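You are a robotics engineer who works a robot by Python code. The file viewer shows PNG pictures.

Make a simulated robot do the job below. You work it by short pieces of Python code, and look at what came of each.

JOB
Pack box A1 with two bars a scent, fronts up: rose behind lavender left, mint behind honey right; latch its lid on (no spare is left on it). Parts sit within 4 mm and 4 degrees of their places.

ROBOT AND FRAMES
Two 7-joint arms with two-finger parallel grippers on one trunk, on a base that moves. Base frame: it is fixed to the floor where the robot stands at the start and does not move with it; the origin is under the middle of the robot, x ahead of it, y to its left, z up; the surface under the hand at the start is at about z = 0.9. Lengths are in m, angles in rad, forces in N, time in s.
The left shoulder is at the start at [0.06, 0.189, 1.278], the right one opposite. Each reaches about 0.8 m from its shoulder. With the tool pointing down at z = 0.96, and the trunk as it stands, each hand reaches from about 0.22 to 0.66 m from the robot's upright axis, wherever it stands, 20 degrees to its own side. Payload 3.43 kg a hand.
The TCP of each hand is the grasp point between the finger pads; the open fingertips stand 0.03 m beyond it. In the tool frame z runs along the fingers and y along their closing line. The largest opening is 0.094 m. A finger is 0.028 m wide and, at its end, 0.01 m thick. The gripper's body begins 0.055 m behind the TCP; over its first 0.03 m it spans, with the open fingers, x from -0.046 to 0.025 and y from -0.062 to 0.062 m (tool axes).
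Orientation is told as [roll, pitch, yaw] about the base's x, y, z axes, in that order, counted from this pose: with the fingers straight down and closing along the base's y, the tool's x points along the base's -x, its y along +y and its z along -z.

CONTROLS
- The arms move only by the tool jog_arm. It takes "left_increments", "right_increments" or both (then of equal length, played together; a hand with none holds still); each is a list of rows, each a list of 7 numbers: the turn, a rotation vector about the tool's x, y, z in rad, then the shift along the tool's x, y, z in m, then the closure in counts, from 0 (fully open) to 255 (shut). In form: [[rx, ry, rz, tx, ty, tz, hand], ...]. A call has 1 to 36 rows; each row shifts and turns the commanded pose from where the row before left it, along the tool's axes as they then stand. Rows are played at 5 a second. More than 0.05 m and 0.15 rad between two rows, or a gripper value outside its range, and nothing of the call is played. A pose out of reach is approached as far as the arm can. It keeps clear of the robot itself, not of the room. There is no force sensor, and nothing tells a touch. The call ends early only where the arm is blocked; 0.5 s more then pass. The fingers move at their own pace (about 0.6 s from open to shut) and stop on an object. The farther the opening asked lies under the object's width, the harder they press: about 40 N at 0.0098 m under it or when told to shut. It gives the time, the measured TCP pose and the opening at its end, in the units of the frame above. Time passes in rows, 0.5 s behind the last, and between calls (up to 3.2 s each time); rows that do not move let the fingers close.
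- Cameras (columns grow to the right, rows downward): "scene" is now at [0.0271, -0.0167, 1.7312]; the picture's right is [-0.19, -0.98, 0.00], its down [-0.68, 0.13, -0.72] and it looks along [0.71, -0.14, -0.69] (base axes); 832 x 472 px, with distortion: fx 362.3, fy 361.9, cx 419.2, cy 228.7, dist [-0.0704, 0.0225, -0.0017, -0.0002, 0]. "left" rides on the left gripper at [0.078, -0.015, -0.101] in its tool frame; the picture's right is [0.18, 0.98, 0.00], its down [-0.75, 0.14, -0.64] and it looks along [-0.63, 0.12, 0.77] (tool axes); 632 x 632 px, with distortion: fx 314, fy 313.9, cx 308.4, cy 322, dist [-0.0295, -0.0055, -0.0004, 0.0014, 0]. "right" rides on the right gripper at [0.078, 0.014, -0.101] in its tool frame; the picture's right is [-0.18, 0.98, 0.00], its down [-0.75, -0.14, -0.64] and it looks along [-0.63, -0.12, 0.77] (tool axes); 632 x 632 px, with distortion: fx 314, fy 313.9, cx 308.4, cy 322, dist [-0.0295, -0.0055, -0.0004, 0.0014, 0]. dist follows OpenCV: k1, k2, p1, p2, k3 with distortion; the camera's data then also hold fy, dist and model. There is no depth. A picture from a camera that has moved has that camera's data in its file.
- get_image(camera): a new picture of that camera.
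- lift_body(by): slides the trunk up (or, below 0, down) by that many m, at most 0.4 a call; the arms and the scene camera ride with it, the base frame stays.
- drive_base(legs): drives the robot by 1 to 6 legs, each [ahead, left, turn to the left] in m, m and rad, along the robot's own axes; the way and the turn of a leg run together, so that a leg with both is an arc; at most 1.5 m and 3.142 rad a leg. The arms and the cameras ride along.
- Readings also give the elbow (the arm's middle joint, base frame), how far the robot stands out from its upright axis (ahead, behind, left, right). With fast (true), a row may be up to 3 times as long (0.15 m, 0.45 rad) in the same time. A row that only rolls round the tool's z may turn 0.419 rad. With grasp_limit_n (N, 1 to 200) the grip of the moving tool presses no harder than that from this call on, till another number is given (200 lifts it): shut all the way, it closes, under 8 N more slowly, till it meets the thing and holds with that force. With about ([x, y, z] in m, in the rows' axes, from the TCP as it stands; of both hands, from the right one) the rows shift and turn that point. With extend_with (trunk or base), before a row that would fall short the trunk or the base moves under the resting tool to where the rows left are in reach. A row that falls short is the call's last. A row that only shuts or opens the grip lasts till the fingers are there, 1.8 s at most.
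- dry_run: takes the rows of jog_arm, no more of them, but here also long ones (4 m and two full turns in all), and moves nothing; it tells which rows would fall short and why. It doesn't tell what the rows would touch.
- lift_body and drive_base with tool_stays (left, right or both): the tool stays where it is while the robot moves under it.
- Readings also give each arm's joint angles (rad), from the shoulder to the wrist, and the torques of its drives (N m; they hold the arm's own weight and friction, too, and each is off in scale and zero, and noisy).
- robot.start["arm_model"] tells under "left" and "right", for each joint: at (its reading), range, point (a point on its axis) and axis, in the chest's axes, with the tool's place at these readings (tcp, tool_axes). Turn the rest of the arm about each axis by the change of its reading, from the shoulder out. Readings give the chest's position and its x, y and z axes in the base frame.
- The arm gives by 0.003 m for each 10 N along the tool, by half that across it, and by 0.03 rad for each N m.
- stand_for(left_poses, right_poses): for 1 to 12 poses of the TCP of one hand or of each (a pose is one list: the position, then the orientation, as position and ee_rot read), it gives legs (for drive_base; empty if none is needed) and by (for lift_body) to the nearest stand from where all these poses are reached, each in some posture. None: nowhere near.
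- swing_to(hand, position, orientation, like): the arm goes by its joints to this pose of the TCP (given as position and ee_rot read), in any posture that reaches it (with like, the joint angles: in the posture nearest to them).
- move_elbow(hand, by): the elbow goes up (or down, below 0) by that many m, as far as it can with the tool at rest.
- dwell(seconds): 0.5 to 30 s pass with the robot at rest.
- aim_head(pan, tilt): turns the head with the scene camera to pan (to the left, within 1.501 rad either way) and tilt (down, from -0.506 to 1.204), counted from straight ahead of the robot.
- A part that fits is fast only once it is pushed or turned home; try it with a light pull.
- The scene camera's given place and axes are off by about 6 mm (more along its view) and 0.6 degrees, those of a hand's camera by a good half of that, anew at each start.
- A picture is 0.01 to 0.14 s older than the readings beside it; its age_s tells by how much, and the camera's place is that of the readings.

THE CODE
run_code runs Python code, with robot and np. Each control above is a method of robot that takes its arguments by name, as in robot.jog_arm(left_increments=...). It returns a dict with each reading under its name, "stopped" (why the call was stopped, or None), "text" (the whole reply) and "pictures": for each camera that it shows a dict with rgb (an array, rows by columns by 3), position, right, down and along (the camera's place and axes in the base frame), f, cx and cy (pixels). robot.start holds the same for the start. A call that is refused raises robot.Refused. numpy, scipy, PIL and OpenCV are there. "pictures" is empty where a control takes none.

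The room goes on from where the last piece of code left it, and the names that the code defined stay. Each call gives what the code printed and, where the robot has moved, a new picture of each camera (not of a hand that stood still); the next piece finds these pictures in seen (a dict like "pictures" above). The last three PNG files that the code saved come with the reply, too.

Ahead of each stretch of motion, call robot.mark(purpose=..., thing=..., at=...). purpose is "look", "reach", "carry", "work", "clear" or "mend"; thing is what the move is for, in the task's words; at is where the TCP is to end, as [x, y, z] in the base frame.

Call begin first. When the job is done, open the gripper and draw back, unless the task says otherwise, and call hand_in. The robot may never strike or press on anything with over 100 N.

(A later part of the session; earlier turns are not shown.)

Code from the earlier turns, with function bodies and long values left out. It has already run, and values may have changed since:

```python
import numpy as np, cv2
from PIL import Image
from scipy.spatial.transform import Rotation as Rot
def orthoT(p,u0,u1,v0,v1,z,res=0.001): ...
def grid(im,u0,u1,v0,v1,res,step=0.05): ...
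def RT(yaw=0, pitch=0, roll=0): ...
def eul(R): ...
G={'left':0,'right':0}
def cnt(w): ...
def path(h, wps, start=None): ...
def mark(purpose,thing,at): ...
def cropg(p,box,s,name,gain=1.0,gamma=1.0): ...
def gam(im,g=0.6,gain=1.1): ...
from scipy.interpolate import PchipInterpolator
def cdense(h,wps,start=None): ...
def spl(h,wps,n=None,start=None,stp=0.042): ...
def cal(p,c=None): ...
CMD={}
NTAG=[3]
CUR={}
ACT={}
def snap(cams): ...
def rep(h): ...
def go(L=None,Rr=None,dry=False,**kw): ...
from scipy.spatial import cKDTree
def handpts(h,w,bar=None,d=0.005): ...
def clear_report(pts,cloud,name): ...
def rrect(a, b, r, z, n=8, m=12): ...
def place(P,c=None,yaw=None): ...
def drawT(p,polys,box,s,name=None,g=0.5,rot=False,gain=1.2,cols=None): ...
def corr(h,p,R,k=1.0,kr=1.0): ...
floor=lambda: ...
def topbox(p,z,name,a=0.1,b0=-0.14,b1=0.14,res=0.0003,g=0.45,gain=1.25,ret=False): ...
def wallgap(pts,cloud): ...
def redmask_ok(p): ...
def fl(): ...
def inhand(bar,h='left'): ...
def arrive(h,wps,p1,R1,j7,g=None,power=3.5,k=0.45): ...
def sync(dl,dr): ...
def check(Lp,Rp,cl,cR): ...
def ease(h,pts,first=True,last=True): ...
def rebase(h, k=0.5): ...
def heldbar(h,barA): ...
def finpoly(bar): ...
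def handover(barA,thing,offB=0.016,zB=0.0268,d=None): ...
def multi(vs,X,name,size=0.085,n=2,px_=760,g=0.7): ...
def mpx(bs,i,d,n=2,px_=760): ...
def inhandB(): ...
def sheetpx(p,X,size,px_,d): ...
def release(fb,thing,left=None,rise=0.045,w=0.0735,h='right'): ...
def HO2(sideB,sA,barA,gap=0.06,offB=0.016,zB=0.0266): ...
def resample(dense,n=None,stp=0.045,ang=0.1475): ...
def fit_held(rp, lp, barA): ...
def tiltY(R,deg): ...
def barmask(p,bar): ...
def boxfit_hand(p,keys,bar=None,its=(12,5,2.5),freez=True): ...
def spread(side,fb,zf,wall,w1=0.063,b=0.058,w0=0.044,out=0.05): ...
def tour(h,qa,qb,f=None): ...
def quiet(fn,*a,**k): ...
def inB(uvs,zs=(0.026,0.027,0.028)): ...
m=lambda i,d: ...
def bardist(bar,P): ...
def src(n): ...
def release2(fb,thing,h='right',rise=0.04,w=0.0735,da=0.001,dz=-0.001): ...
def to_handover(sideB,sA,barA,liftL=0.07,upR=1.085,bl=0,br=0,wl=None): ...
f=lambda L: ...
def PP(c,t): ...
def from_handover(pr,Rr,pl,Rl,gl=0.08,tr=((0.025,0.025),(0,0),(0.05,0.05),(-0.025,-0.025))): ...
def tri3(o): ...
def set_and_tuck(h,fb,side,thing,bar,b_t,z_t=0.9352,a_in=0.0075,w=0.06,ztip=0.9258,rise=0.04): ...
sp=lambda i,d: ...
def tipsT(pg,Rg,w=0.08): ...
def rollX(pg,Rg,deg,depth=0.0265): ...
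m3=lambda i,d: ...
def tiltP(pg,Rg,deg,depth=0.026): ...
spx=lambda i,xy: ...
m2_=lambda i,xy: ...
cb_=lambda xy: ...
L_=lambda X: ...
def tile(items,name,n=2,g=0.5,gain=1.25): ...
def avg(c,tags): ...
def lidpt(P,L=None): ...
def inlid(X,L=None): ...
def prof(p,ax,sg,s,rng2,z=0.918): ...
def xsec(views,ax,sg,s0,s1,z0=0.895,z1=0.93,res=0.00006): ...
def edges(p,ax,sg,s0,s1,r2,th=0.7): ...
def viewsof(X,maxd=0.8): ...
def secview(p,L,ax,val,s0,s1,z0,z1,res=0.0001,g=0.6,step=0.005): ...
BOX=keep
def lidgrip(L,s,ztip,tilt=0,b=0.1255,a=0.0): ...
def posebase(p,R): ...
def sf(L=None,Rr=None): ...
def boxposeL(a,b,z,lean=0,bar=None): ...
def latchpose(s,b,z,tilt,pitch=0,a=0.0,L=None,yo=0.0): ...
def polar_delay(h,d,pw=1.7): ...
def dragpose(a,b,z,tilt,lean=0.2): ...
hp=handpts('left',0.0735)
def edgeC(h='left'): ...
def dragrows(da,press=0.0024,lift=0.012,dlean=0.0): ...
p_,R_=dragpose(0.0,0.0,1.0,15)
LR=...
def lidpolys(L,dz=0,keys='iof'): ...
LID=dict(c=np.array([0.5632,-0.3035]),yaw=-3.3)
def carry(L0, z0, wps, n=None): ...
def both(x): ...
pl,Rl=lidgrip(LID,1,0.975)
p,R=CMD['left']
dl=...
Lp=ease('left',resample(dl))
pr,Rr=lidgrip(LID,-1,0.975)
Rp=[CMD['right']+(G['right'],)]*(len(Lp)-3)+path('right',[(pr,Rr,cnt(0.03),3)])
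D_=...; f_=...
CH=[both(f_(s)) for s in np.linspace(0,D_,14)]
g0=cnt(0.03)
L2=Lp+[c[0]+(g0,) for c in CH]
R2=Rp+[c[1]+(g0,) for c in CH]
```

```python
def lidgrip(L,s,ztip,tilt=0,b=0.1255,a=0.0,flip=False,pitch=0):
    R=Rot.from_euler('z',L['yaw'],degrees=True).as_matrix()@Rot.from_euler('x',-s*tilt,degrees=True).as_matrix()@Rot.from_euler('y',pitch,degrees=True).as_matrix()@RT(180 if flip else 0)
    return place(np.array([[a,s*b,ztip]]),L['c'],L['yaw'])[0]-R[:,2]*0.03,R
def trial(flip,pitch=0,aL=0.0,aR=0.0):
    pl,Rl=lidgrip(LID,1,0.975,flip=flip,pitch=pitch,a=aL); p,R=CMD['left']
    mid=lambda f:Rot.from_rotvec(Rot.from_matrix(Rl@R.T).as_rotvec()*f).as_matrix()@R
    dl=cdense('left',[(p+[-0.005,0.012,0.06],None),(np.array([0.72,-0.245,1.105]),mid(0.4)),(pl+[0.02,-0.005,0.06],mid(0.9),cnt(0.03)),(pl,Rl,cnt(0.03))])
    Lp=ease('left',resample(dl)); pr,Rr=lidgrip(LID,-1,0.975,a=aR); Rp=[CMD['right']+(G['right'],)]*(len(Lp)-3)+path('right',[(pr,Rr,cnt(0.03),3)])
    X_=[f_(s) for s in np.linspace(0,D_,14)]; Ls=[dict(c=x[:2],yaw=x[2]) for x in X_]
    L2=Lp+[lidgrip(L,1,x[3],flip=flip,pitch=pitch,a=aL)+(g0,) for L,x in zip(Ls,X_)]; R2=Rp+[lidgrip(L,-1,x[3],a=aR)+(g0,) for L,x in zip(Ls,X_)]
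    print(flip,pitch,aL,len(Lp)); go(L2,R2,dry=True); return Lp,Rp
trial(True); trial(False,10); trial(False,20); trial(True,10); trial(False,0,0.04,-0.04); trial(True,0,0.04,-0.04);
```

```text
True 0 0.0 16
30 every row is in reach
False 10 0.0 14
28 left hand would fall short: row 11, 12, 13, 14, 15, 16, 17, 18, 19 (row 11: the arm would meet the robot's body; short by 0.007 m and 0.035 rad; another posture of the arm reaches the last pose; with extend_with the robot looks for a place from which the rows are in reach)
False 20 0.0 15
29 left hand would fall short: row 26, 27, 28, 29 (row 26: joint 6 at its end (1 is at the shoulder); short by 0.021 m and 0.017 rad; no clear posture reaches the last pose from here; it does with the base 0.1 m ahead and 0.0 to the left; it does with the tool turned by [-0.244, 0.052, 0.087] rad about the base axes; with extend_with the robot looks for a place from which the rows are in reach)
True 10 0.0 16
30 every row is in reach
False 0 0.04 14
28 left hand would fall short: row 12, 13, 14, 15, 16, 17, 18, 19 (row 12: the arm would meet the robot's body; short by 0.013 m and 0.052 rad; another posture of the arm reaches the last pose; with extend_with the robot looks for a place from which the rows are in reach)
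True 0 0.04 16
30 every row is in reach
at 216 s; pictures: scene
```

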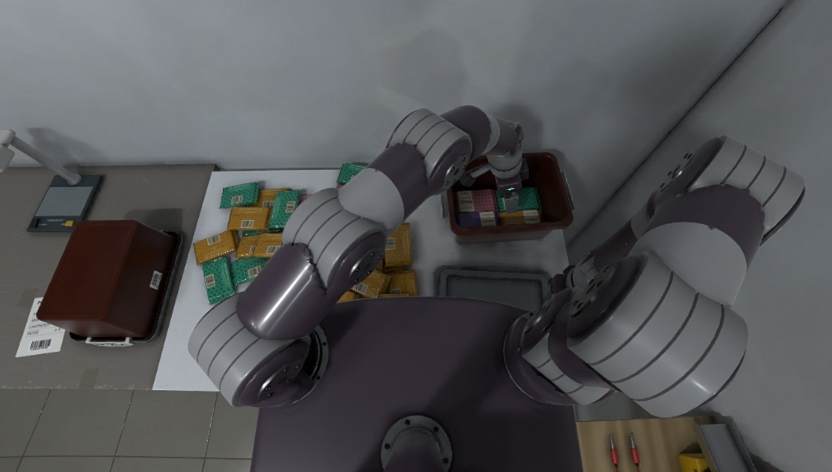

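```python
Lp,Rp=trial(True)
hpL=handpts('left',0.06)
def rimgap(pts,cloud):
    rim=np.vstack([place(rrect(0.1037,0.1423,0.022,1.0349)),place(rrect(0.0925,0.131,0.013,1.0349)),place(rrect(0.1037,0.1423,0.022,1.017))]+[place(np.c_[np.linspace(-.053,.053,20),np.full(20,s*0.16),np.full(20,1.02)]) for s in(1,-1)])
    return np.round([cKDTree(cloud@R.T+p).query(rim)[0].min()*1e3 for p,R,g in pts])
print(rimgap(Lp+[lidgrip(LID,1,z,flip=True)+(0,) for z in(0.95,0.9115)],hpL))
mark('reach','lid',lidgrip(LID,1,0.9115,flip=True)[0])
go(Lp,Rp,grasp_limit_n=30); snap(['scene']); P41=dict(CUR)
a=drawT(CUR['right'],lidpolys(LID),(130,0,632,400),1.8,g=0.45,gain=1.4); b=drawT(CUR['left'],lidpolys(LID),(130,0,632,400),1.8,g=0.45,gain=1.4)
Image.fromarray(np.hstack([b,a])).save('lr.png')
```

```text
True 0 0.0 16
30 every row is in reach
[ 47.  51.  53.  45.  37.  35.  37.  42.  38.  39.  52.  72.  93. 106.  83.  73.  56.  45.]
left at [ 0.5725 -0.1758  1.0064] ypr [176.8  -0.1  -0.1] act-cmd [2.1 2.4 1.4] [0.14 0.1  0.14] read-act [ 0.  -2.2 -1.6] w 0.0298 q [-1.019, 0.623, 0.668, 1.85, 0.105, -0.002, -2.283]
right at [ 0.5558 -0.4286  1.0058] ypr [-3.2  0.1  0.4] act-cmd [-0.2  0.2  0.8] [0.45 0.09 0.08] read-act [-1.6 -1.2 -0.1] w 0.0308 q [0.737, -0.112, 1.583, 1.663, 0.279, 0.012, -0.962]
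at 220 s; pictures: scene, right, left, lr.png
```

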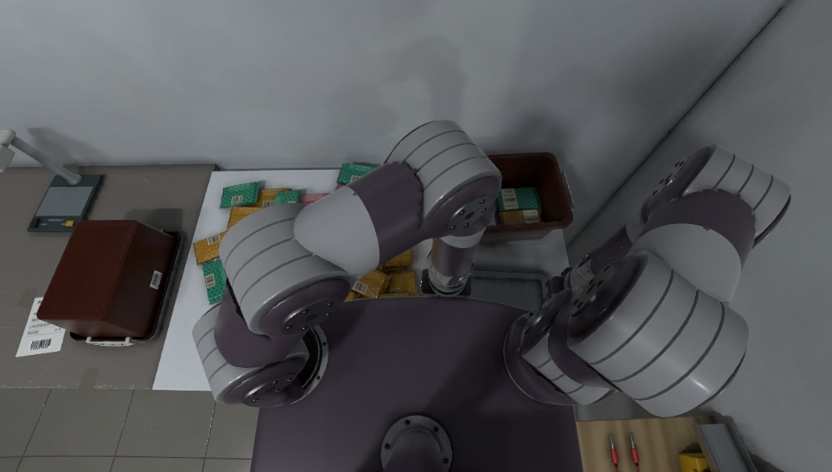

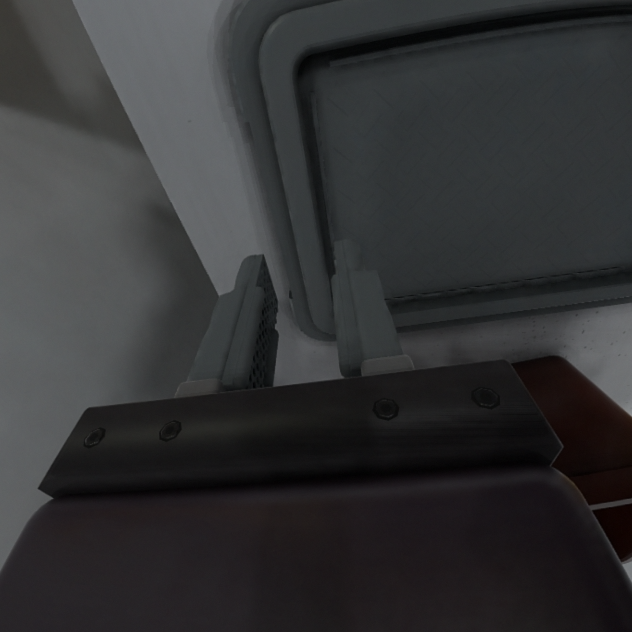

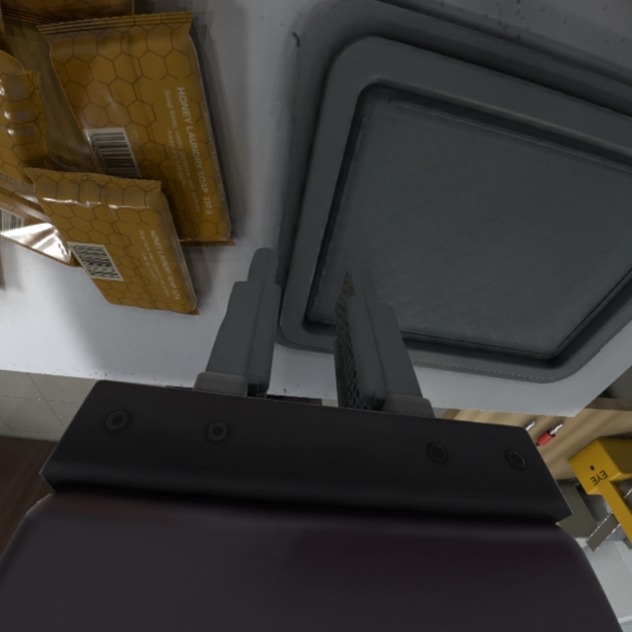

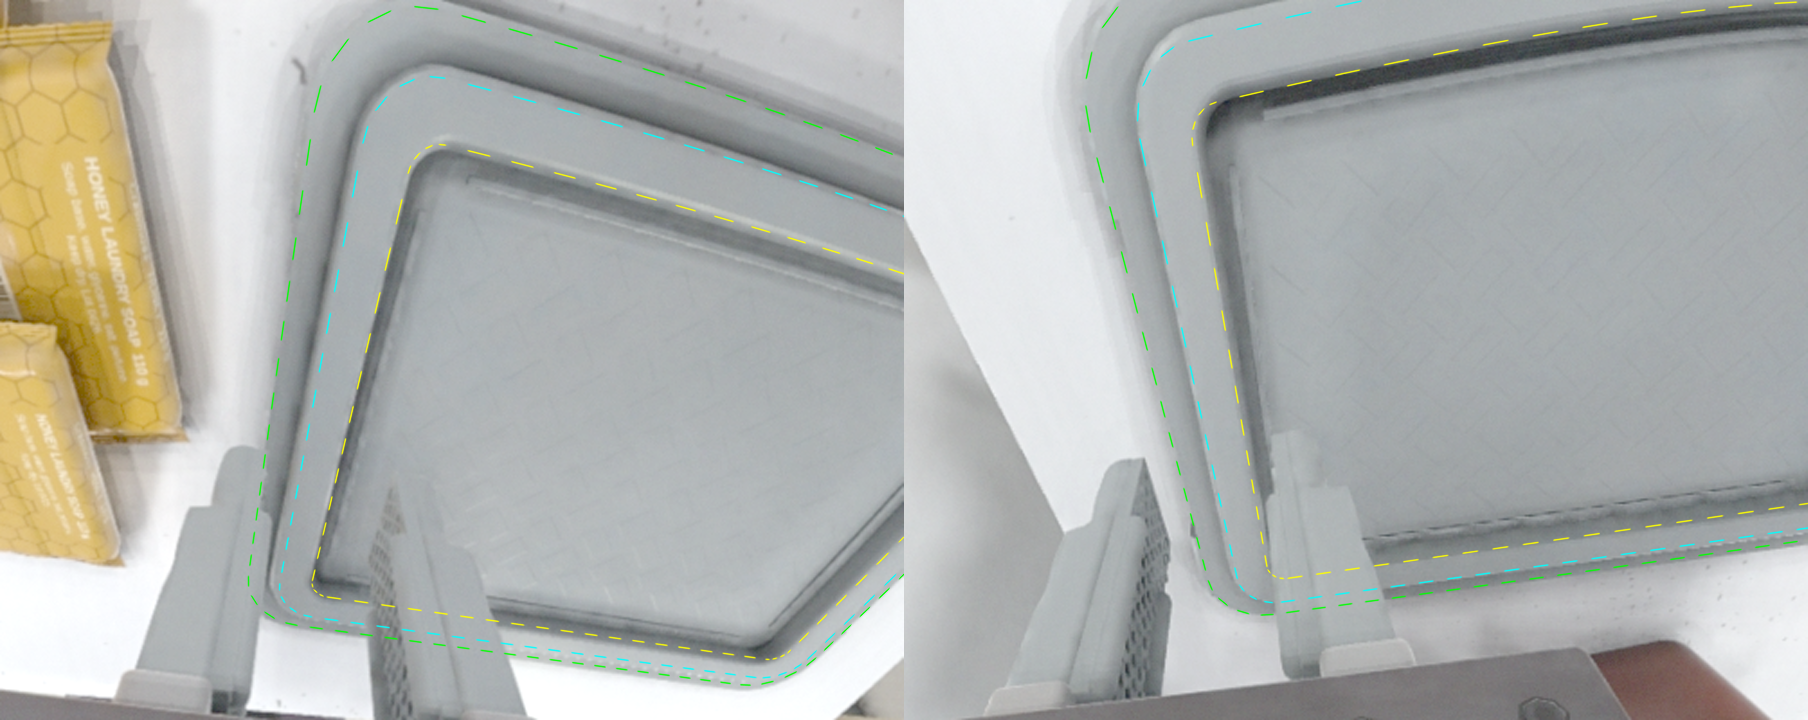

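```python
for nm,ax,sg,s0,s1,lst in(('right end',1,-1,0.10,0.155,[(CUR['right'],(-.05,-.02)),(CUR['right'],(0.0,.045)),(CUR['left'],(-.07,-.03))]),('left end',1,1,0.10,0.155,[(CUR['left'],(.02,.05)),(CUR['left'],(-.045,0))]),
   ('front',0,-1,0.065,0.125,[(CUR['right'],(-.11,-.085)),(CUR['left'],(-.08,-.02)),(CUR['left'],(0,.05))]),('back',0,1,0.065,0.125,[(CUR['left'],(.07,.11)),(CUR['left'],(-.02,.02)),(CUR['right'],(-.06,0)),(CUR['right'],(0.02,.08))])):
    print(nm)
    for p,r2 in lst: edges(p,ax,sg,s0,s1,r2,1.5)
```

```text
right end
r136 slope ds/dz -0.096 [((105.2), (-3.3)), ((107.4), (-3.3)), ((110.4), (-18.8)), ((115.7), (9.0)), ((117.8), (18.4)), ((132.6), (-21.5)), ((135.0), (6.0)), ((144.1), (3.7)), ((145.9), (8.2)), ((147.6), (5.8)), ((149.5), (4.7)), ((154.2), (3.0))]
r136 slope ds/dz -0.096 [((102.0), (-1.9)), ((110.8), (-17.2)), ((114.1), (-4.8)), ((116.3), (14.6)), ((133.4), (-17.7)), ((136.1), (4.6)), ((143.7), (4.7)), ((148.5), (5.0)), ((151.6), (2.6)), ((154.6), (-3.2))]
l136 slope ds/dz -1.471 [((100.9), (-10.3)), ((103.7), (3.3)), ((115.2), (9.3)), ((129.7), (-3.0)), ((134.4), (13.6))]
left end
l136 slope ds/dz 0.085 [((106.7), (-3.3)), ((108.9), (-4.6)), ((111.3), (2.1)), ((113.4), (-20.6)), ((116.1), (-8.0)), ((118.4), (36.4)), ((135.0), (-20.6)), ((136.9), (10.9)), ((147.5), (7.7)), ((152.6), (3.9))]
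l136 slope ds/dz 0.085 [((105.3), (-2.0)), ((109.5), (-2.3)), ((114.0), (-15.0)), ((117.0), (-9.2)), ((119.1), (38.1)), ((120.9), (-3.4)), ((136.0), (-18.5)), ((138.0), (7.2)), ((144.8), (7.4)), ((152.6), (1.6))]
front
r136 slope ds/dz -0.100 [((66.4), (-2.0)), ((72.8), (-5.0)), ((77.0), (-26.3)), ((79.4), (-5.6)), ((81.0), (32.9)), ((83.4), (19.4)), ((84.7), (9.7)), ((97.5), (-33.7)), ((98.7), (9.5)), ((100.8), (-145.3))]
l136 slope ds/dz -0.956 [((66.7), (-12.0)), ((68.5), (5.5)), ((71.0), (-7.4)), ((76.1), (4.0)), ((83.4), (11.4)), ((97.1), (-4.5)), ((103.2), (13.3))]
l136 slope ds/dz -0.956 [((66.0), (-11.8)), ((67.8), (6.3)), ((70.0), (-5.3)), ((72.7), (-6.6)), ((75.4), (4.0)), ((82.9), (7.9)), ((96.5), (-2.1)), ((102.4), (3.3))]
back
l136 slope ds/dz -0.076 [((70.1), (-3.7)), ((73.1), (3.4)), ((74.1), (-8.8)), ((75.5), (-15.5)), ((78.4), (-4.4)), ((80.0), (18.9)), ((82.1), (17.3)), ((83.5), (-3.3)), ((94.4), (-5.9)), ((96.3), (-44.7)), ((97.5), (14.1)), ((102.1), (9.9)), ((106.0), (-2.6)), ((107.6), (-24.7)), ((109.5), (18.1)), ((113.2), (12.7)), ((115.0), (-2.2)), ((119.0), (-173.6))]
l136 slope ds/dz -0.076 [((69.5), (-4.7)), ((72.2), (9.9)), ((73.2), (-9.3)), ((74.7), (-17.9)), ((76.4), (2.8)), ((79.1), (19.8)), ((81.0), (14.0)), ((82.6), (-10.9)), ((93.4), (-9.3)), ((95.2), (-35.9)), ((96.5), (11.8)), ((101.6), (8.6)), ((106.5), (-16.0)), ((108.6), (10.5)), ((109.8), (11.2)), ((112.8), (10.9)), ((122.8), (3.8))]
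r136 slope ds/dz -0.914 [((66.1), (10.2)), ((68.4), (-9.1)), ((72.7), (2.9)), ((80.6), (7.6)), ((93.9), (-12.9)), ((101.0), (7.5)), ((107.9), (2.3))]
r136 slope ds/dz -0.914 [((65.6), (-12.2)), ((67.1), (10.1)), ((69.7), (-5.9)), ((74.0), (2.2)), ((81.8), (8.5)), ((95.3), (-12.3)), ((101.9), (10.8))]
at 220 s; pictures: none, as the robot has not moved
```

```python
pgl,Rgl=lidgrip(dict(c=np.array([0.5628,-0.3035]),yaw=-3.3),1,0.915,b=0.1272,flip=True); pgr,Rgr=lidgrip(dict(c=np.array([0.5628,-0.3035]),yaw=-3.3),-1,0.915,b=0.1251)
pl,Rl=corr('left',pgl,Rgl,0.6,0.6); pr,Rr=corr('right',pgr,Rgr,0.6,0.6); g1=cnt(0.0245)
def down(h,p,R,g): 
    pts=ease(h,path(h,[(p,R,None,3)])); return [(a,b,g) for a,b,_ in pts]
Lp=down('left',pl,Rl,g1); Rp=down('right',pr,Rr,g1); assert go(Lp,Rp,dry=True)
go(Lp,Rp,grasp_limit_n=200); P42=dict(CUR)
def tips(h,L): p,R=ACT[h]; return inlid(p+R[:,2]*0.03,L)[0]
print(tips('left',LID),tips('right',LID))
a=drawT(CUR['right'],lidpolys(LID),(130,0,632,400),1.8,g=0.45,gain=1.4); b=drawT(CUR['left'],lidpolys(LID),(130,0,632,400),1.8,g=0.45,gain=1.4)
Image.fromarray(np.hstack([b,a])).save('lr.png')
for nm,ax,sg,s0,s1,lst in(('right end',1,-1,0.10,0.155,[(CUR['right'],(-.05,-.025)),(CUR['left'],(-.05,0.0))]),('left end',1,1,0.10,0.155,[(CUR['left'],(.025,.05)),(CUR['right'],(0.0,.05))]),
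   ('front',0,-1,0.065,0.125,[(CUR['right'],(-.11,-.085)),(CUR['left'],(-.08,0.0))]),('back',0,1,0.065,0.125,[(CUR['left'],(.08,.11)),(CUR['right'],(0,0.06))])):
    print(nm)
    for p,r2 in lst: edges(p,ax,sg,s0,s1,r2,2.5)
```

```text
5 every row is in reach
left at [ 0.5712 -0.1778  0.9427] ypr [176.8  -0.1  -0.1] act-cmd [ 2.4  0.1 -1.4] [0.17 0.16 0.14] read-act [ 0.  -2.2  0.9] w 0.0249 q [-1.026, 0.829, 0.658, 1.744, 0.002, -0.087, -2.171]
right at [ 0.5562 -0.4267  0.9442] ypr [-3.3 -0.1  0.1] act-cmd [ 0.5  1.8 -0.3] [ 0.33 -0.04  0.09] read-act [-1.  -0.4 -1.5] w 0.0245 q [0.724, 0.211, 1.578, 1.492, -0.003, -0.141, -0.665]
[0.0007 0.1259 0.9127] [ 0.0001 -0.1234  0.9142]
right end
r138 slope ds/dz -0.165 [((107.9), (-6.5)), ((108.7), (4.3)), ((110.5), (-24.9)), ((118.0), (17.9)), ((132.5), (-26.0)), ((134.7), (6.1)), ((136.9), (5.1)), ((140.5), (2.9)), ((142.7), (6.8)), ((145.4), (6.9)), ((147.0), (9.4)), ((151.3), (5.0))]
l138 slope ds/dz -2.232 [((104.5), (-111.2))]
left end
l138 slope ds/dz 0.112 [((106.2), (-3.1)), ((109.7), (-6.2)), ((112.9), (-25.5)), ((115.8), (-10.3)), ((117.7), (57.7)), ((118.9), (-5.5)), ((133.7), (-20.4)), ((135.1), (8.4)), ((137.5), (6.9)), ((144.0), (-3.8)), ((145.3), (13.5)), ((148.9), (8.1)), ((150.7), (6.5))]
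r138 slope ds/dz -1.870 []
front
r138 slope ds/dz -0.149 [((66.5), (-2.6)), ((73.0), (-6.5)), ((74.5), (4.7)), ((76.6), (-29.0)), ((78.8), (-10.2)), ((80.8), (35.6)), ((83.2), (18.5)), ((84.5), (12.6)), ((92.7), (-158.6))]
l138 slope ds/dz -1.453 [((66.5), (-8.6)), ((71.9), (3.1)), ((83.3), (11.0)), ((87.0), (-13.4)), ((99.2), (3.0))]
back
l138 slope ds/dz -0.126 [((72.9), (-4.4)), ((74.3), (9.6)), ((76.5), (-24.6)), ((79.3), (-4.9)), ((80.8), (20.5)), ((82.9), (23.2)), ((84.3), (-9.8)), ((95.2), (-7.2)), ((96.7), (-65.5)), ((97.8), (18.7)), ((100.3), (14.8)), ((102.8), (5.4)), ((107.8), (-145.3))]
r138 slope ds/dz -1.367 [((66.3), (-9.4)), ((81.4), (6.8)), ((95.0), (-7.0)), ((99.4), (15.3))]
at 222 s; pictures: scene, right, left, lr.png
```

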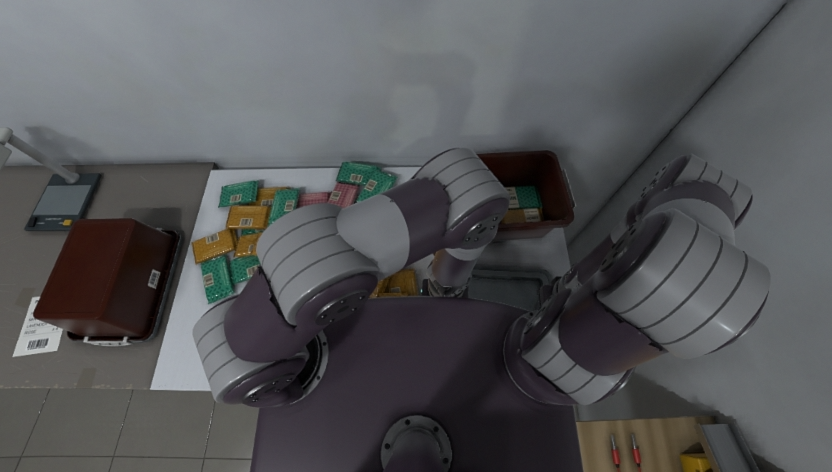

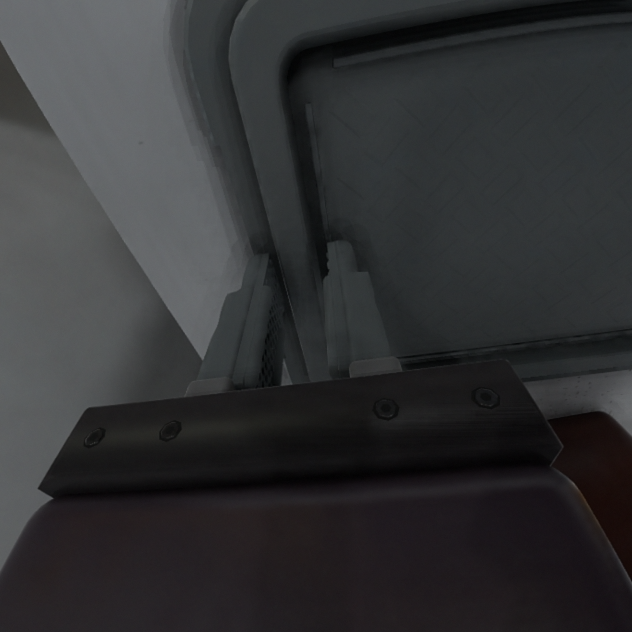

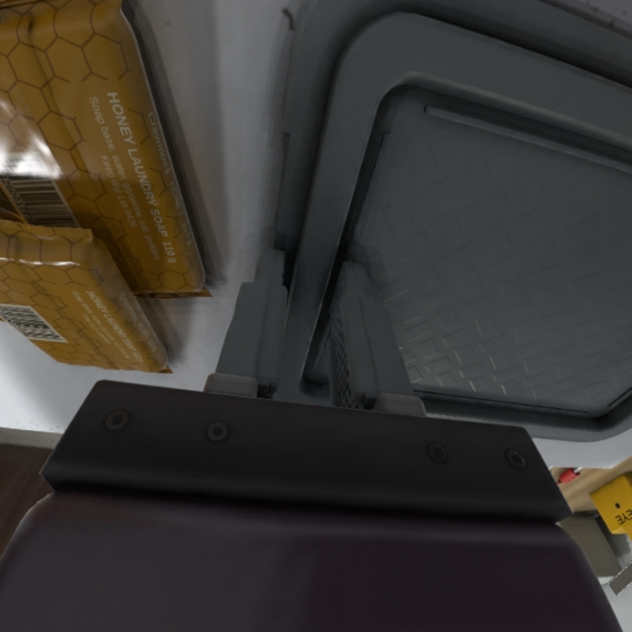

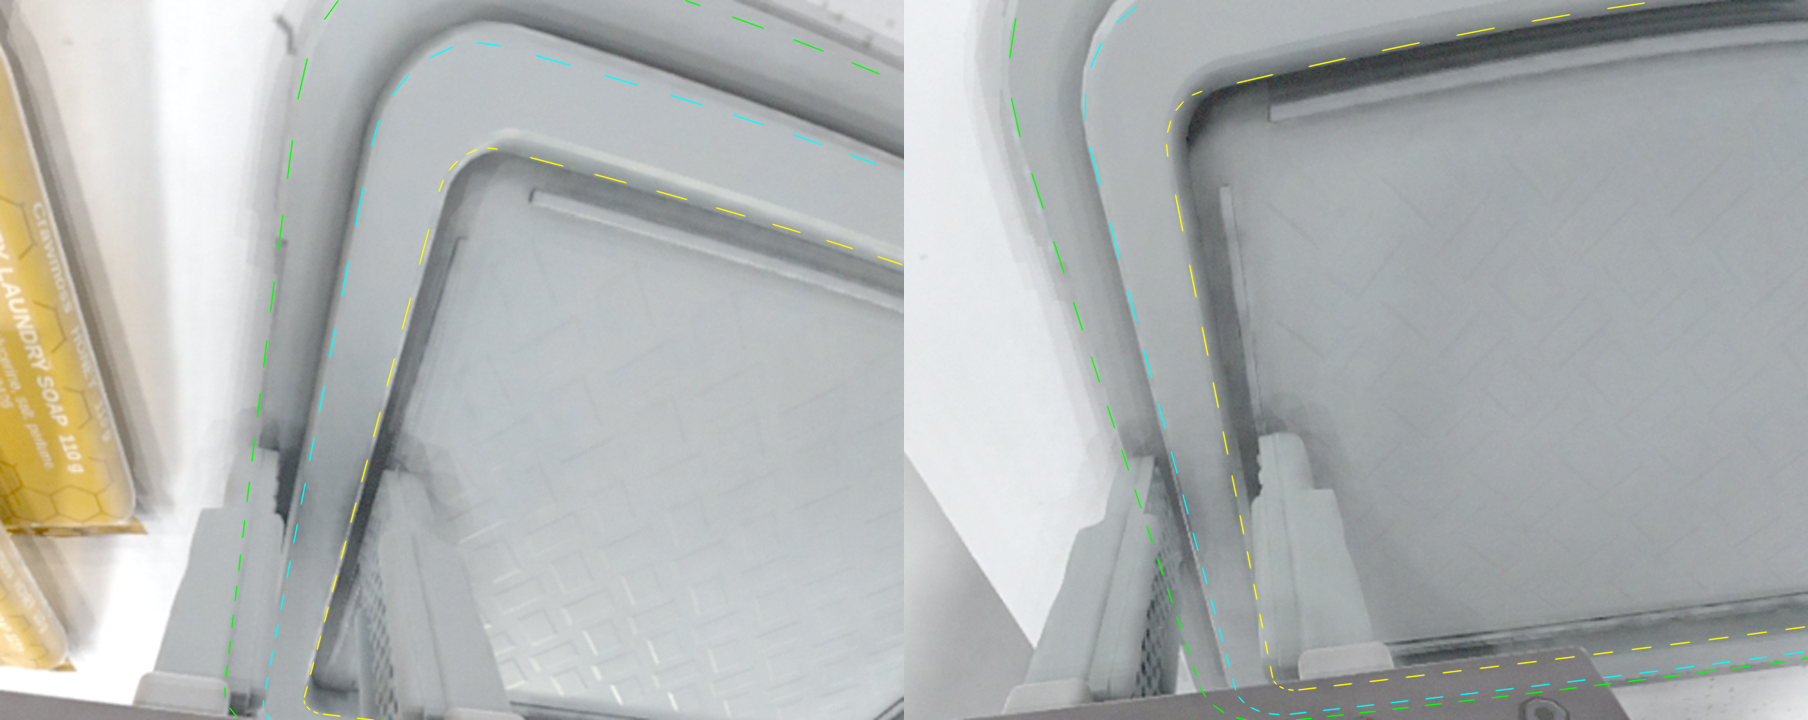

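```python
g1=G['left']; p,R=CMD['left']; Lp=[(p+[0,0,-0.0012],R,g1)]*2+[(p+[0,0,-0.0012],R,255.0)]
p,R=CMD['right']; d=lidpt([0,-0.0018,-0.0036])[0]-lidpt([0,0,0])[0]; Rp=[(p+d,R,g1)]*2+[(p+d,R,255.0)]
go(Lp,Rp,grasp_limit_n=30); P43=dict(CUR)
print(tips('left',LID),tips('right',LID))
a=drawT(CUR['right'],lidpolys(LID),(200,130,450,380),3.6,g=0.45,gain=1.4); b=drawT(CUR['left'],lidpolys(LID),(200,130,450,380),3.6,g=0.45,gain=1.4)
Image.fromarray(np.hstack([b,a])).save('lr.png')
for nm,ax,sg,s0,s1,lst in(('right end',1,-1,0.10,0.155,[(CUR['right'],(-.05,-.025))]),('left end',1,1,0.10,0.155,[(CUR['left'],(.025,.05))]),
   ('front',0,-1,0.065,0.11,[(CUR['right'],(-.11,-.085)),(CUR['left'],(-.09,-0.04))]),('back',0,1,0.065,0.11,[(CUR['left'],(.08,.11)),(CUR['right'],(0,0.06))])):
    print(nm)
    for p,r2 in lst: edges(p,ax,sg,s0,s1,r2,2.5)
```

```text
left at [ 0.571  -0.1789  0.9411] ypr [176.3  -0.1  -0.1] act-cmd [ 2.2 -0.9 -1.8] [ 0.23  0.17 -0.28] read-act [-1.   0.1  1.1] w 0.0143 q [-1.03, 0.841, 0.658, 1.733, 0.002, -0.091, -2.176]
right at [ 0.5553 -0.4285  0.9407] ypr [-3.6  0.1 -0.1] act-cmd [-0.3  1.8 -0.2] [ 0.17  0.11 -0.25] read-act [-1.3  0.9  1.7] w 0.0144 q [0.728, 0.251, 1.555, 1.489, 0.023, -0.157, -0.686]
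[0.0006 0.125  0.9111] [-0.0007 -0.1253  0.9107]
right end
r139 slope ds/dz -0.160 [((107.8), (-4.4)), ((108.8), (3.6)), ((110.7), (-24.4)), ((118.0), (18.1)), ((132.4), (-26.8)), ((134.5), (5.8)), ((136.7), (5.6)), ((140.0), (3.1)), ((142.5), (8.0)), ((145.1), (7.0)), ((146.7), (9.6)), ((150.7), (5.3))]
left end
l139 slope ds/dz 0.099 [((106.3), (-2.9)), ((109.8), (-5.9)), ((112.9), (-26.3)), ((115.8), (-9.6)), ((117.7), (56.8)), ((118.9), (-6.5)), ((133.7), (-20.5)), ((135.1), (6.3)), ((137.3), (5.7)), ((145.0), (12.4)), ((148.8), (7.7))]
front
r139 slope ds/dz -0.088 [((72.8), (-7.0)), ((74.3), (6.0)), ((76.4), (-30.4)), ((78.6), (-11.1)), ((80.4), (36.3)), ((82.8), (18.5)), ((84.1), (13.6)), ((92.7), (-157.9))]
l139 slope ds/dz -1.409 [((66.4), (-8.6)), ((69.4), (3.4)), ((81.9), (10.8)), ((93.1), (-3.8)), ((96.9), (9.1)), ((109.1), (-2.7))]
back
l139 slope ds/dz -0.065 [((74.0), (-4.7)), ((75.3), (9.3)), ((77.5), (-23.9)), ((80.8), (-4.8)), ((81.8), (20.2)), ((84.0), (23.5)), ((85.4), (-9.5)), ((96.2), (-7.4)), ((97.7), (-65.1)), ((98.7), (18.5)), ((101.1), (14.8)), ((103.7), (5.7)), ((106.8), (-153.2))]
r139 slope ds/dz -1.347 [((65.4), (-5.9)), ((70.9), (2.6)), ((80.0), (6.9)), ((92.9), (-7.3)), ((97.5), (14.3))]
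at 223 s; pictures: scene, right, left, lr.png
```

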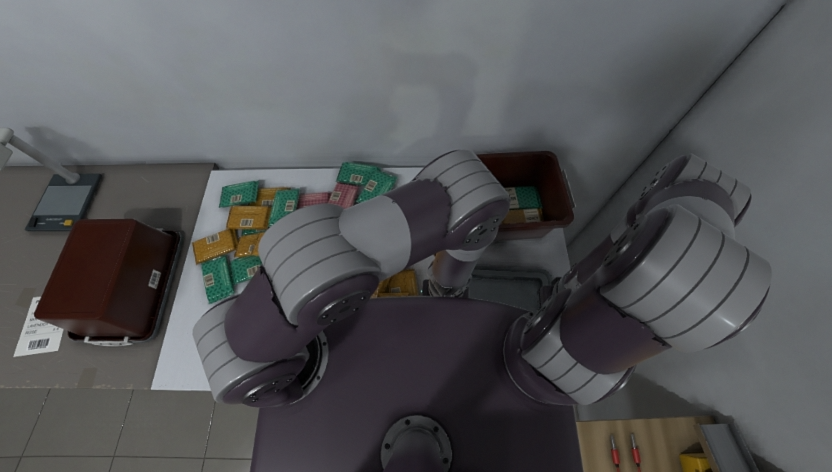

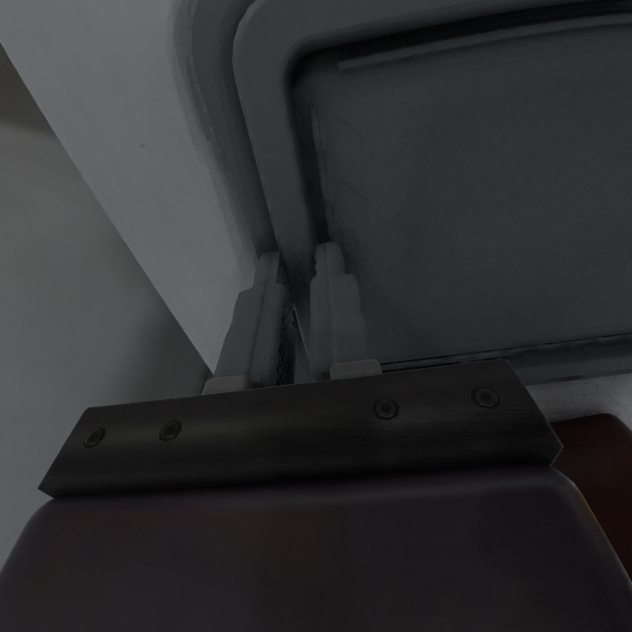

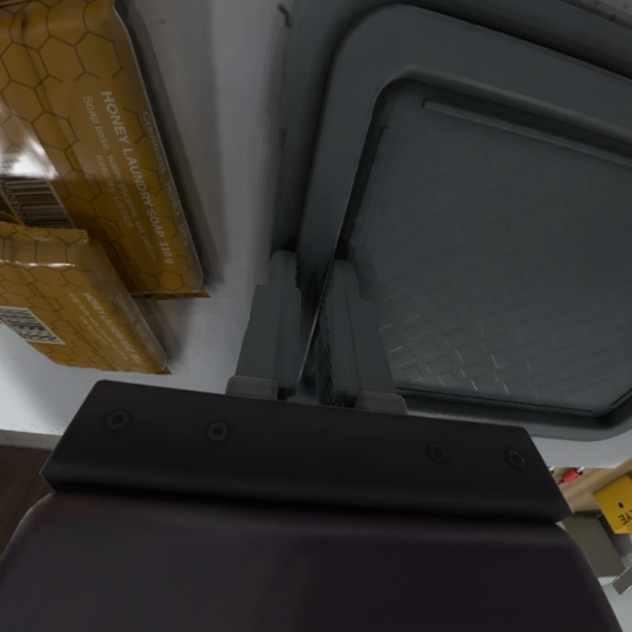

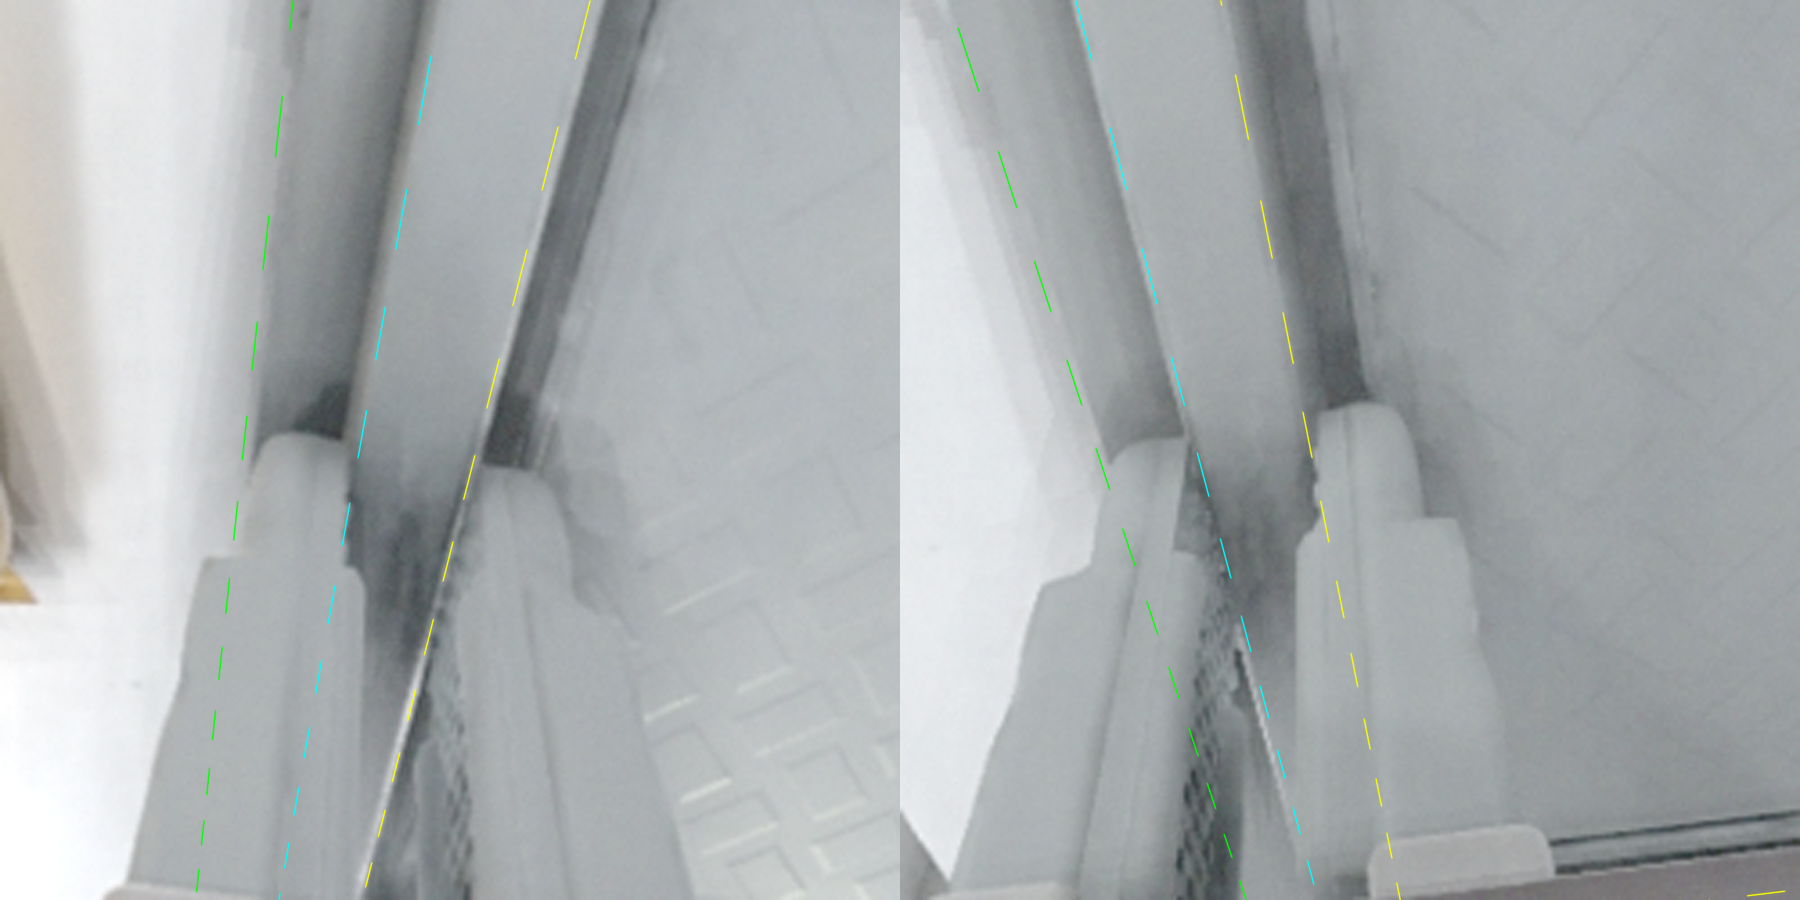

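```python
import inspect
snap(['scene','left','right'])
for c in ['scene','left','right']:
    Image.fromarray(gam(CUR[c]['rgb'],0.6,1.1)).save(c+'.png')
for h in ['left','right']: rep(h); print(tips(h,LID), CMD[h][0], eul(CMD[h][1]))
print(NTAG)
```

```text
left at [ 0.571  -0.1789  0.9411] ypr [176.3  -0.1  -0.1] act-cmd [ 2.2 -0.9 -1.8] [ 0.23  0.17 -0.28] read-act [-1.   0.1  1.1] w 0.0143 q [-1.03, 0.841, 0.658, 1.733, 0.002, -0.091, -2.176]
[0.0006 0.125  0.9111] [ 0.5689 -0.1779  0.943 ] [176.6151   0.0637   0.0807]
right at [ 0.5553 -0.4285  0.9407] ypr [-3.6  0.1 -0.1] act-cmd [-0.3  1.8 -0.2] [ 0.17  0.11 -0.25] read-act [-1.3  0.9  1.7] w 0.0144 q [0.728, 0.251, 1.555, 1.489, 0.023, -0.157, -0.686]
[-0.0007 -0.1253  0.9107] [ 0.5556 -0.4303  0.9409] [-3.3505 -0.0689 -0.2637]
[141]
at 223 s; pictures: scene.png, left.png, right.png
```

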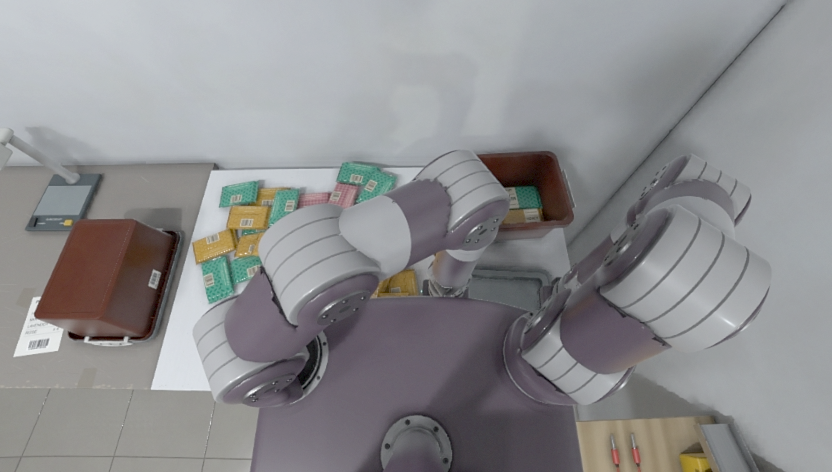

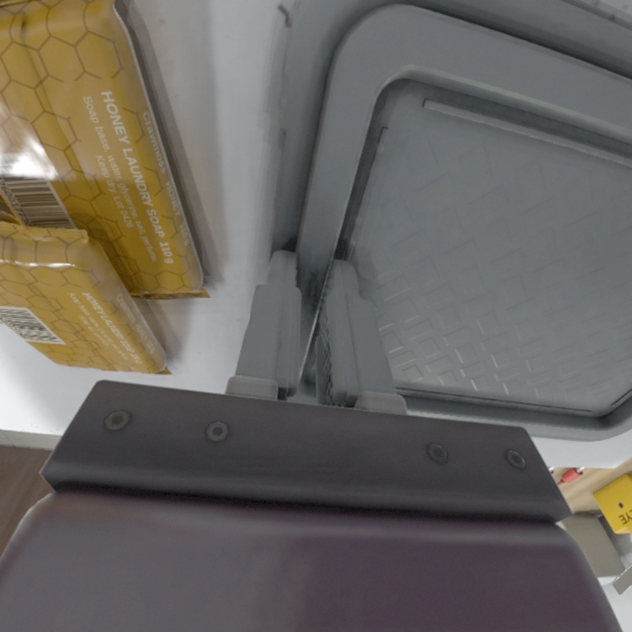

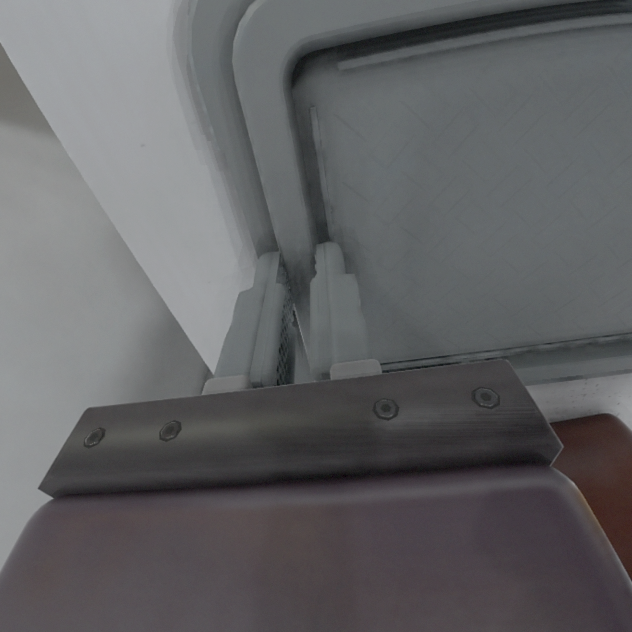

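```python
C0={h:(CMD[h][0].copy(),CMD[h][1].copy()) for h in ['left','right']}; A0={h:(ACT[h][0].copy(),ACT[h][1].copy()) for h in ['left','right']}
L0=dict(c=LID['c'].copy(),yaw=LID['yaw']); Z0=0.911
P0={h:CUR[h] for h in ['left','right']}
def rigid(pr,k):
    Rz=Rot.from_euler('z',k[2]-L0['yaw'],degrees=True).as_matrix()
    return Rz@(pr[0]-np.r_[L0['c'],Z0])+np.array([k[0],k[1],k[3]]),Rz@pr[1]
f_,D_=carry(L0,Z0,[(0.564,-0.3037,-3.2,0.94),(0.567,-0.304,-2.6,1.0),(0.592,-0.307,-1.5,1.06)])
ss=np.array([0.004,0.014,0.034,0.064,0.096,0.126,0.146,D_]); print(D_)
ks=f_(ss); print(ks)
Lp=[rigid(C0['left'],k)+(255,) for k in ks]; Rp=[rigid(C0['right'],k)+(255,) for k in ks]
ok=go(Lp,Rp,dry=True)
if ok:
    mark('carry','lid of box A1',Rp[-1][0])
    go(Lp,Rp)
    for c in ['left','right']: Image.fromarray(gam(CUR[c]['rgb'],0.6,1.1)).save(c+'.png')
```

```text
0.15445661795204418
[[ 0.5633 -0.3035 -3.2933  0.915 ]
 [ 0.5635 -0.3036 -3.2648  0.9249]
 [ 0.5642 -0.3037 -3.1734  0.9449]
 [ 0.5653 -0.3038 -2.9052  0.9751]
 [ 0.5679 -0.3041 -2.5126  1.0064]
 [ 0.5774 -0.3052 -2.0435  1.0344]
 [ 0.5874 -0.3064 -1.6699  1.0525]
 [ 0.592  -0.307  -1.5     1.06  ]]
8 every row is in reach
left at [ 0.5952 -0.1827  1.0926] ypr [178.1  -0.1  -0. ] act-cmd [ 1.5 -1.3  0.6] [ 0.14  0.18 -0.27] read-act [-0.6  0.2  0.3] w 0.0142 q [-0.965, 0.3, 0.805, 1.785, 0.0, 0.251, -2.211]
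right at [ 0.5884 -0.4325  1.0887] ypr [-1.8  0.1 -0.2] act-cmd [-0.   1.5 -1.1] [ 0.09  0.14 -0.3 ] read-act [-1.2  0.4  0.6] w 0.0143 q [0.635, -0.086, 1.175, 1.946, -0.031, 0.106, -0.571]
at 226 s; pictures: scene, right, left, left.png, right.png
```

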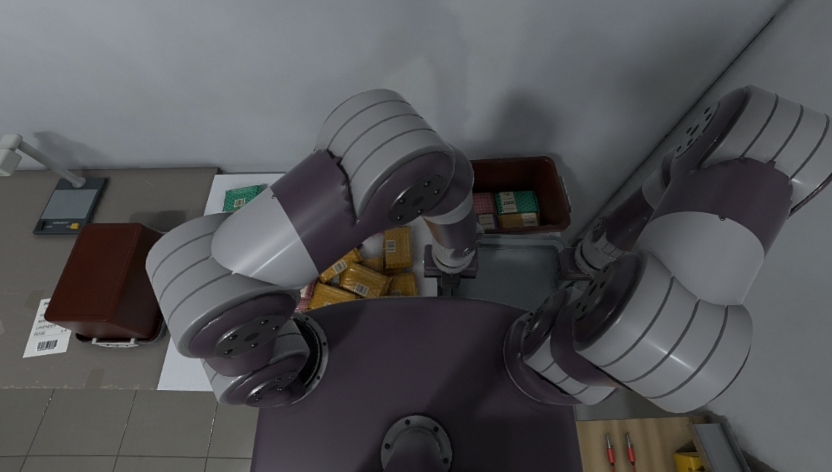

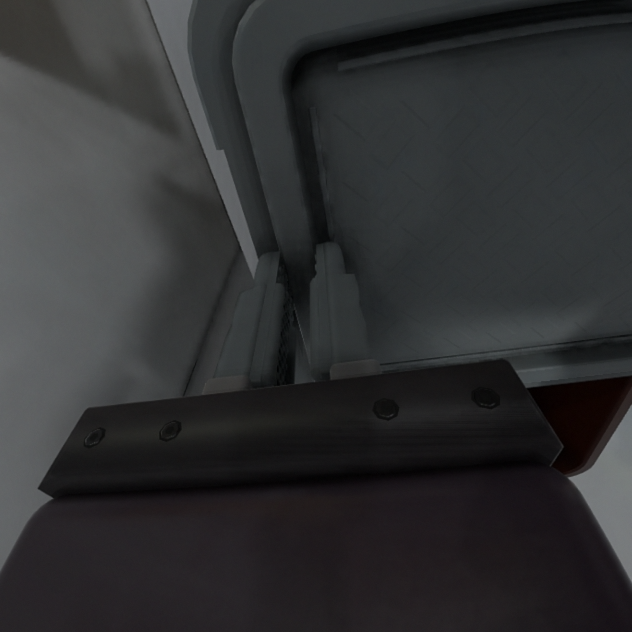

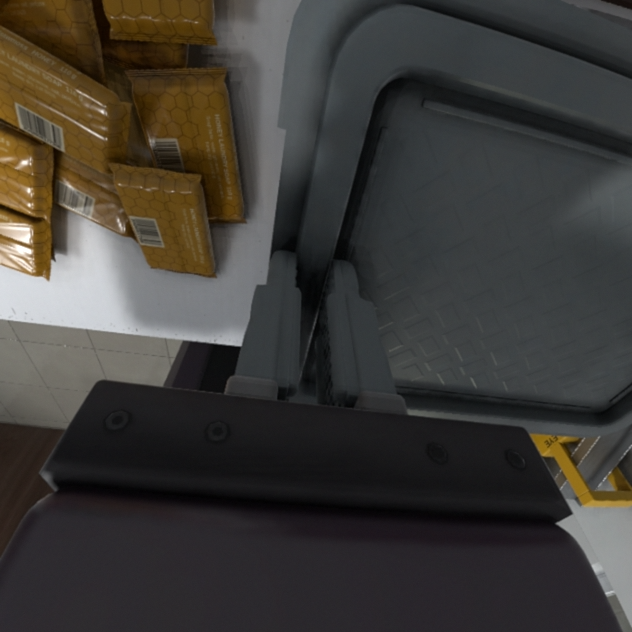

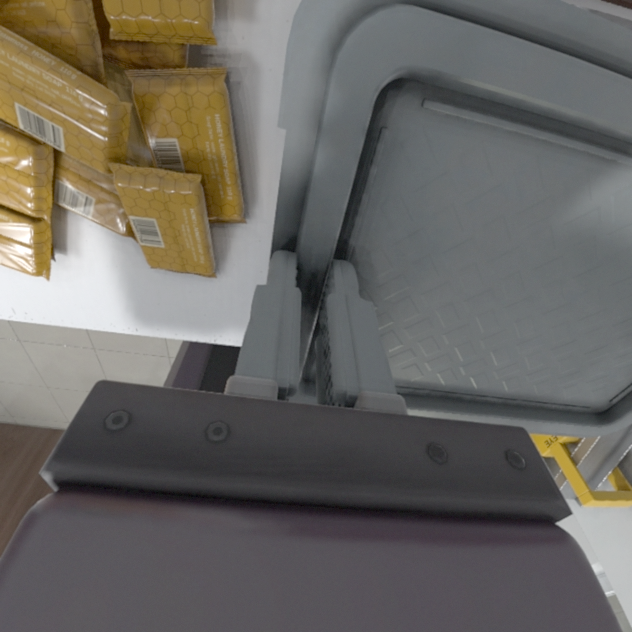

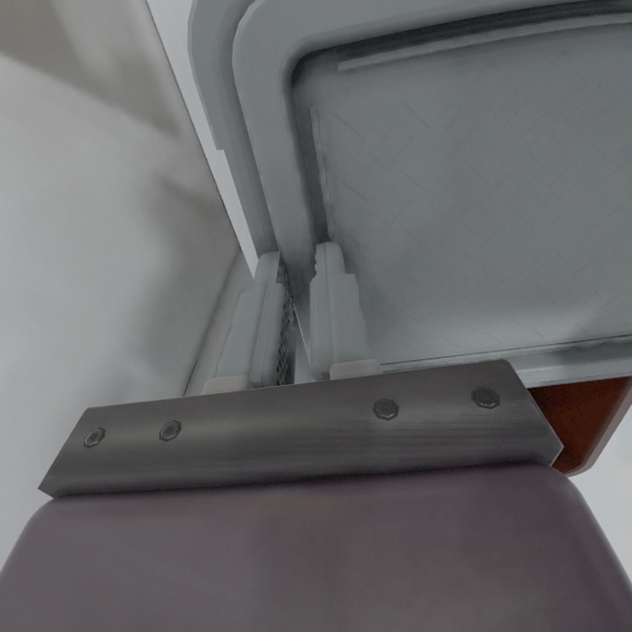

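```python
def lidnow():
    out={}
    for h in ['left','right']:
        p,R=ACT[h]; p0,R_0=A0[h]; out[h]=p-p0
    # tip points
    tl=ACT['left'][0]+ACT['left'][1][:,2]*0.03; tr=ACT['right'][0]+ACT['right'][1][:,2]*0.03
    tl0=A0['left'][0]+A0['left'][1][:,2]*0.03; tr0=A0['right'][0]+A0['right'][1][:,2]*0.03
    dy=np.degrees(np.arctan2(*(tl-tr)[1::-1])-np.arctan2(*(tl0-tr0)[1::-1]))
    c=L0['c']+((tl+tr)/2-(tl0+tr0)/2)[:2]
    return dict(c=c,yaw=L0['yaw']+dy),(tl-tl0)[2],(tr-tr0)[2],np.linalg.norm(tl-tr)
snap(['scene'])
Ln,dzl,dzr,sp=lidnow(); print(Ln,dzl,dzr,sp)
rimp=place(rrect(0.1037,0.1423,0.024,1.0349),BOX['c'],BOX['yaw'])
im=drawT(CUR['scene'],[rimp]+lidpolys(Ln,(dzl+dzr)/2,'of'),(420,130,620,330),5,'a.png',g=0.55)
cropg(CUR['scene'],(420,130,620,330),5,'b.png',1.2,0.55)
drawT(CUR['right'],[rimp]+lidpolys(Ln,(dzl+dzr)/2,'of'),(0,0,632,632),2,'c.png',g=0.55);
```

```text
{'c': array([ 0.5918, -0.3074]), 'yaw': np.float64(-1.274035479571935)} 0.1514238901872752 0.14809478399005238 0.25004215177031086
at 226 s; pictures: a.png, b.png, c.png
```

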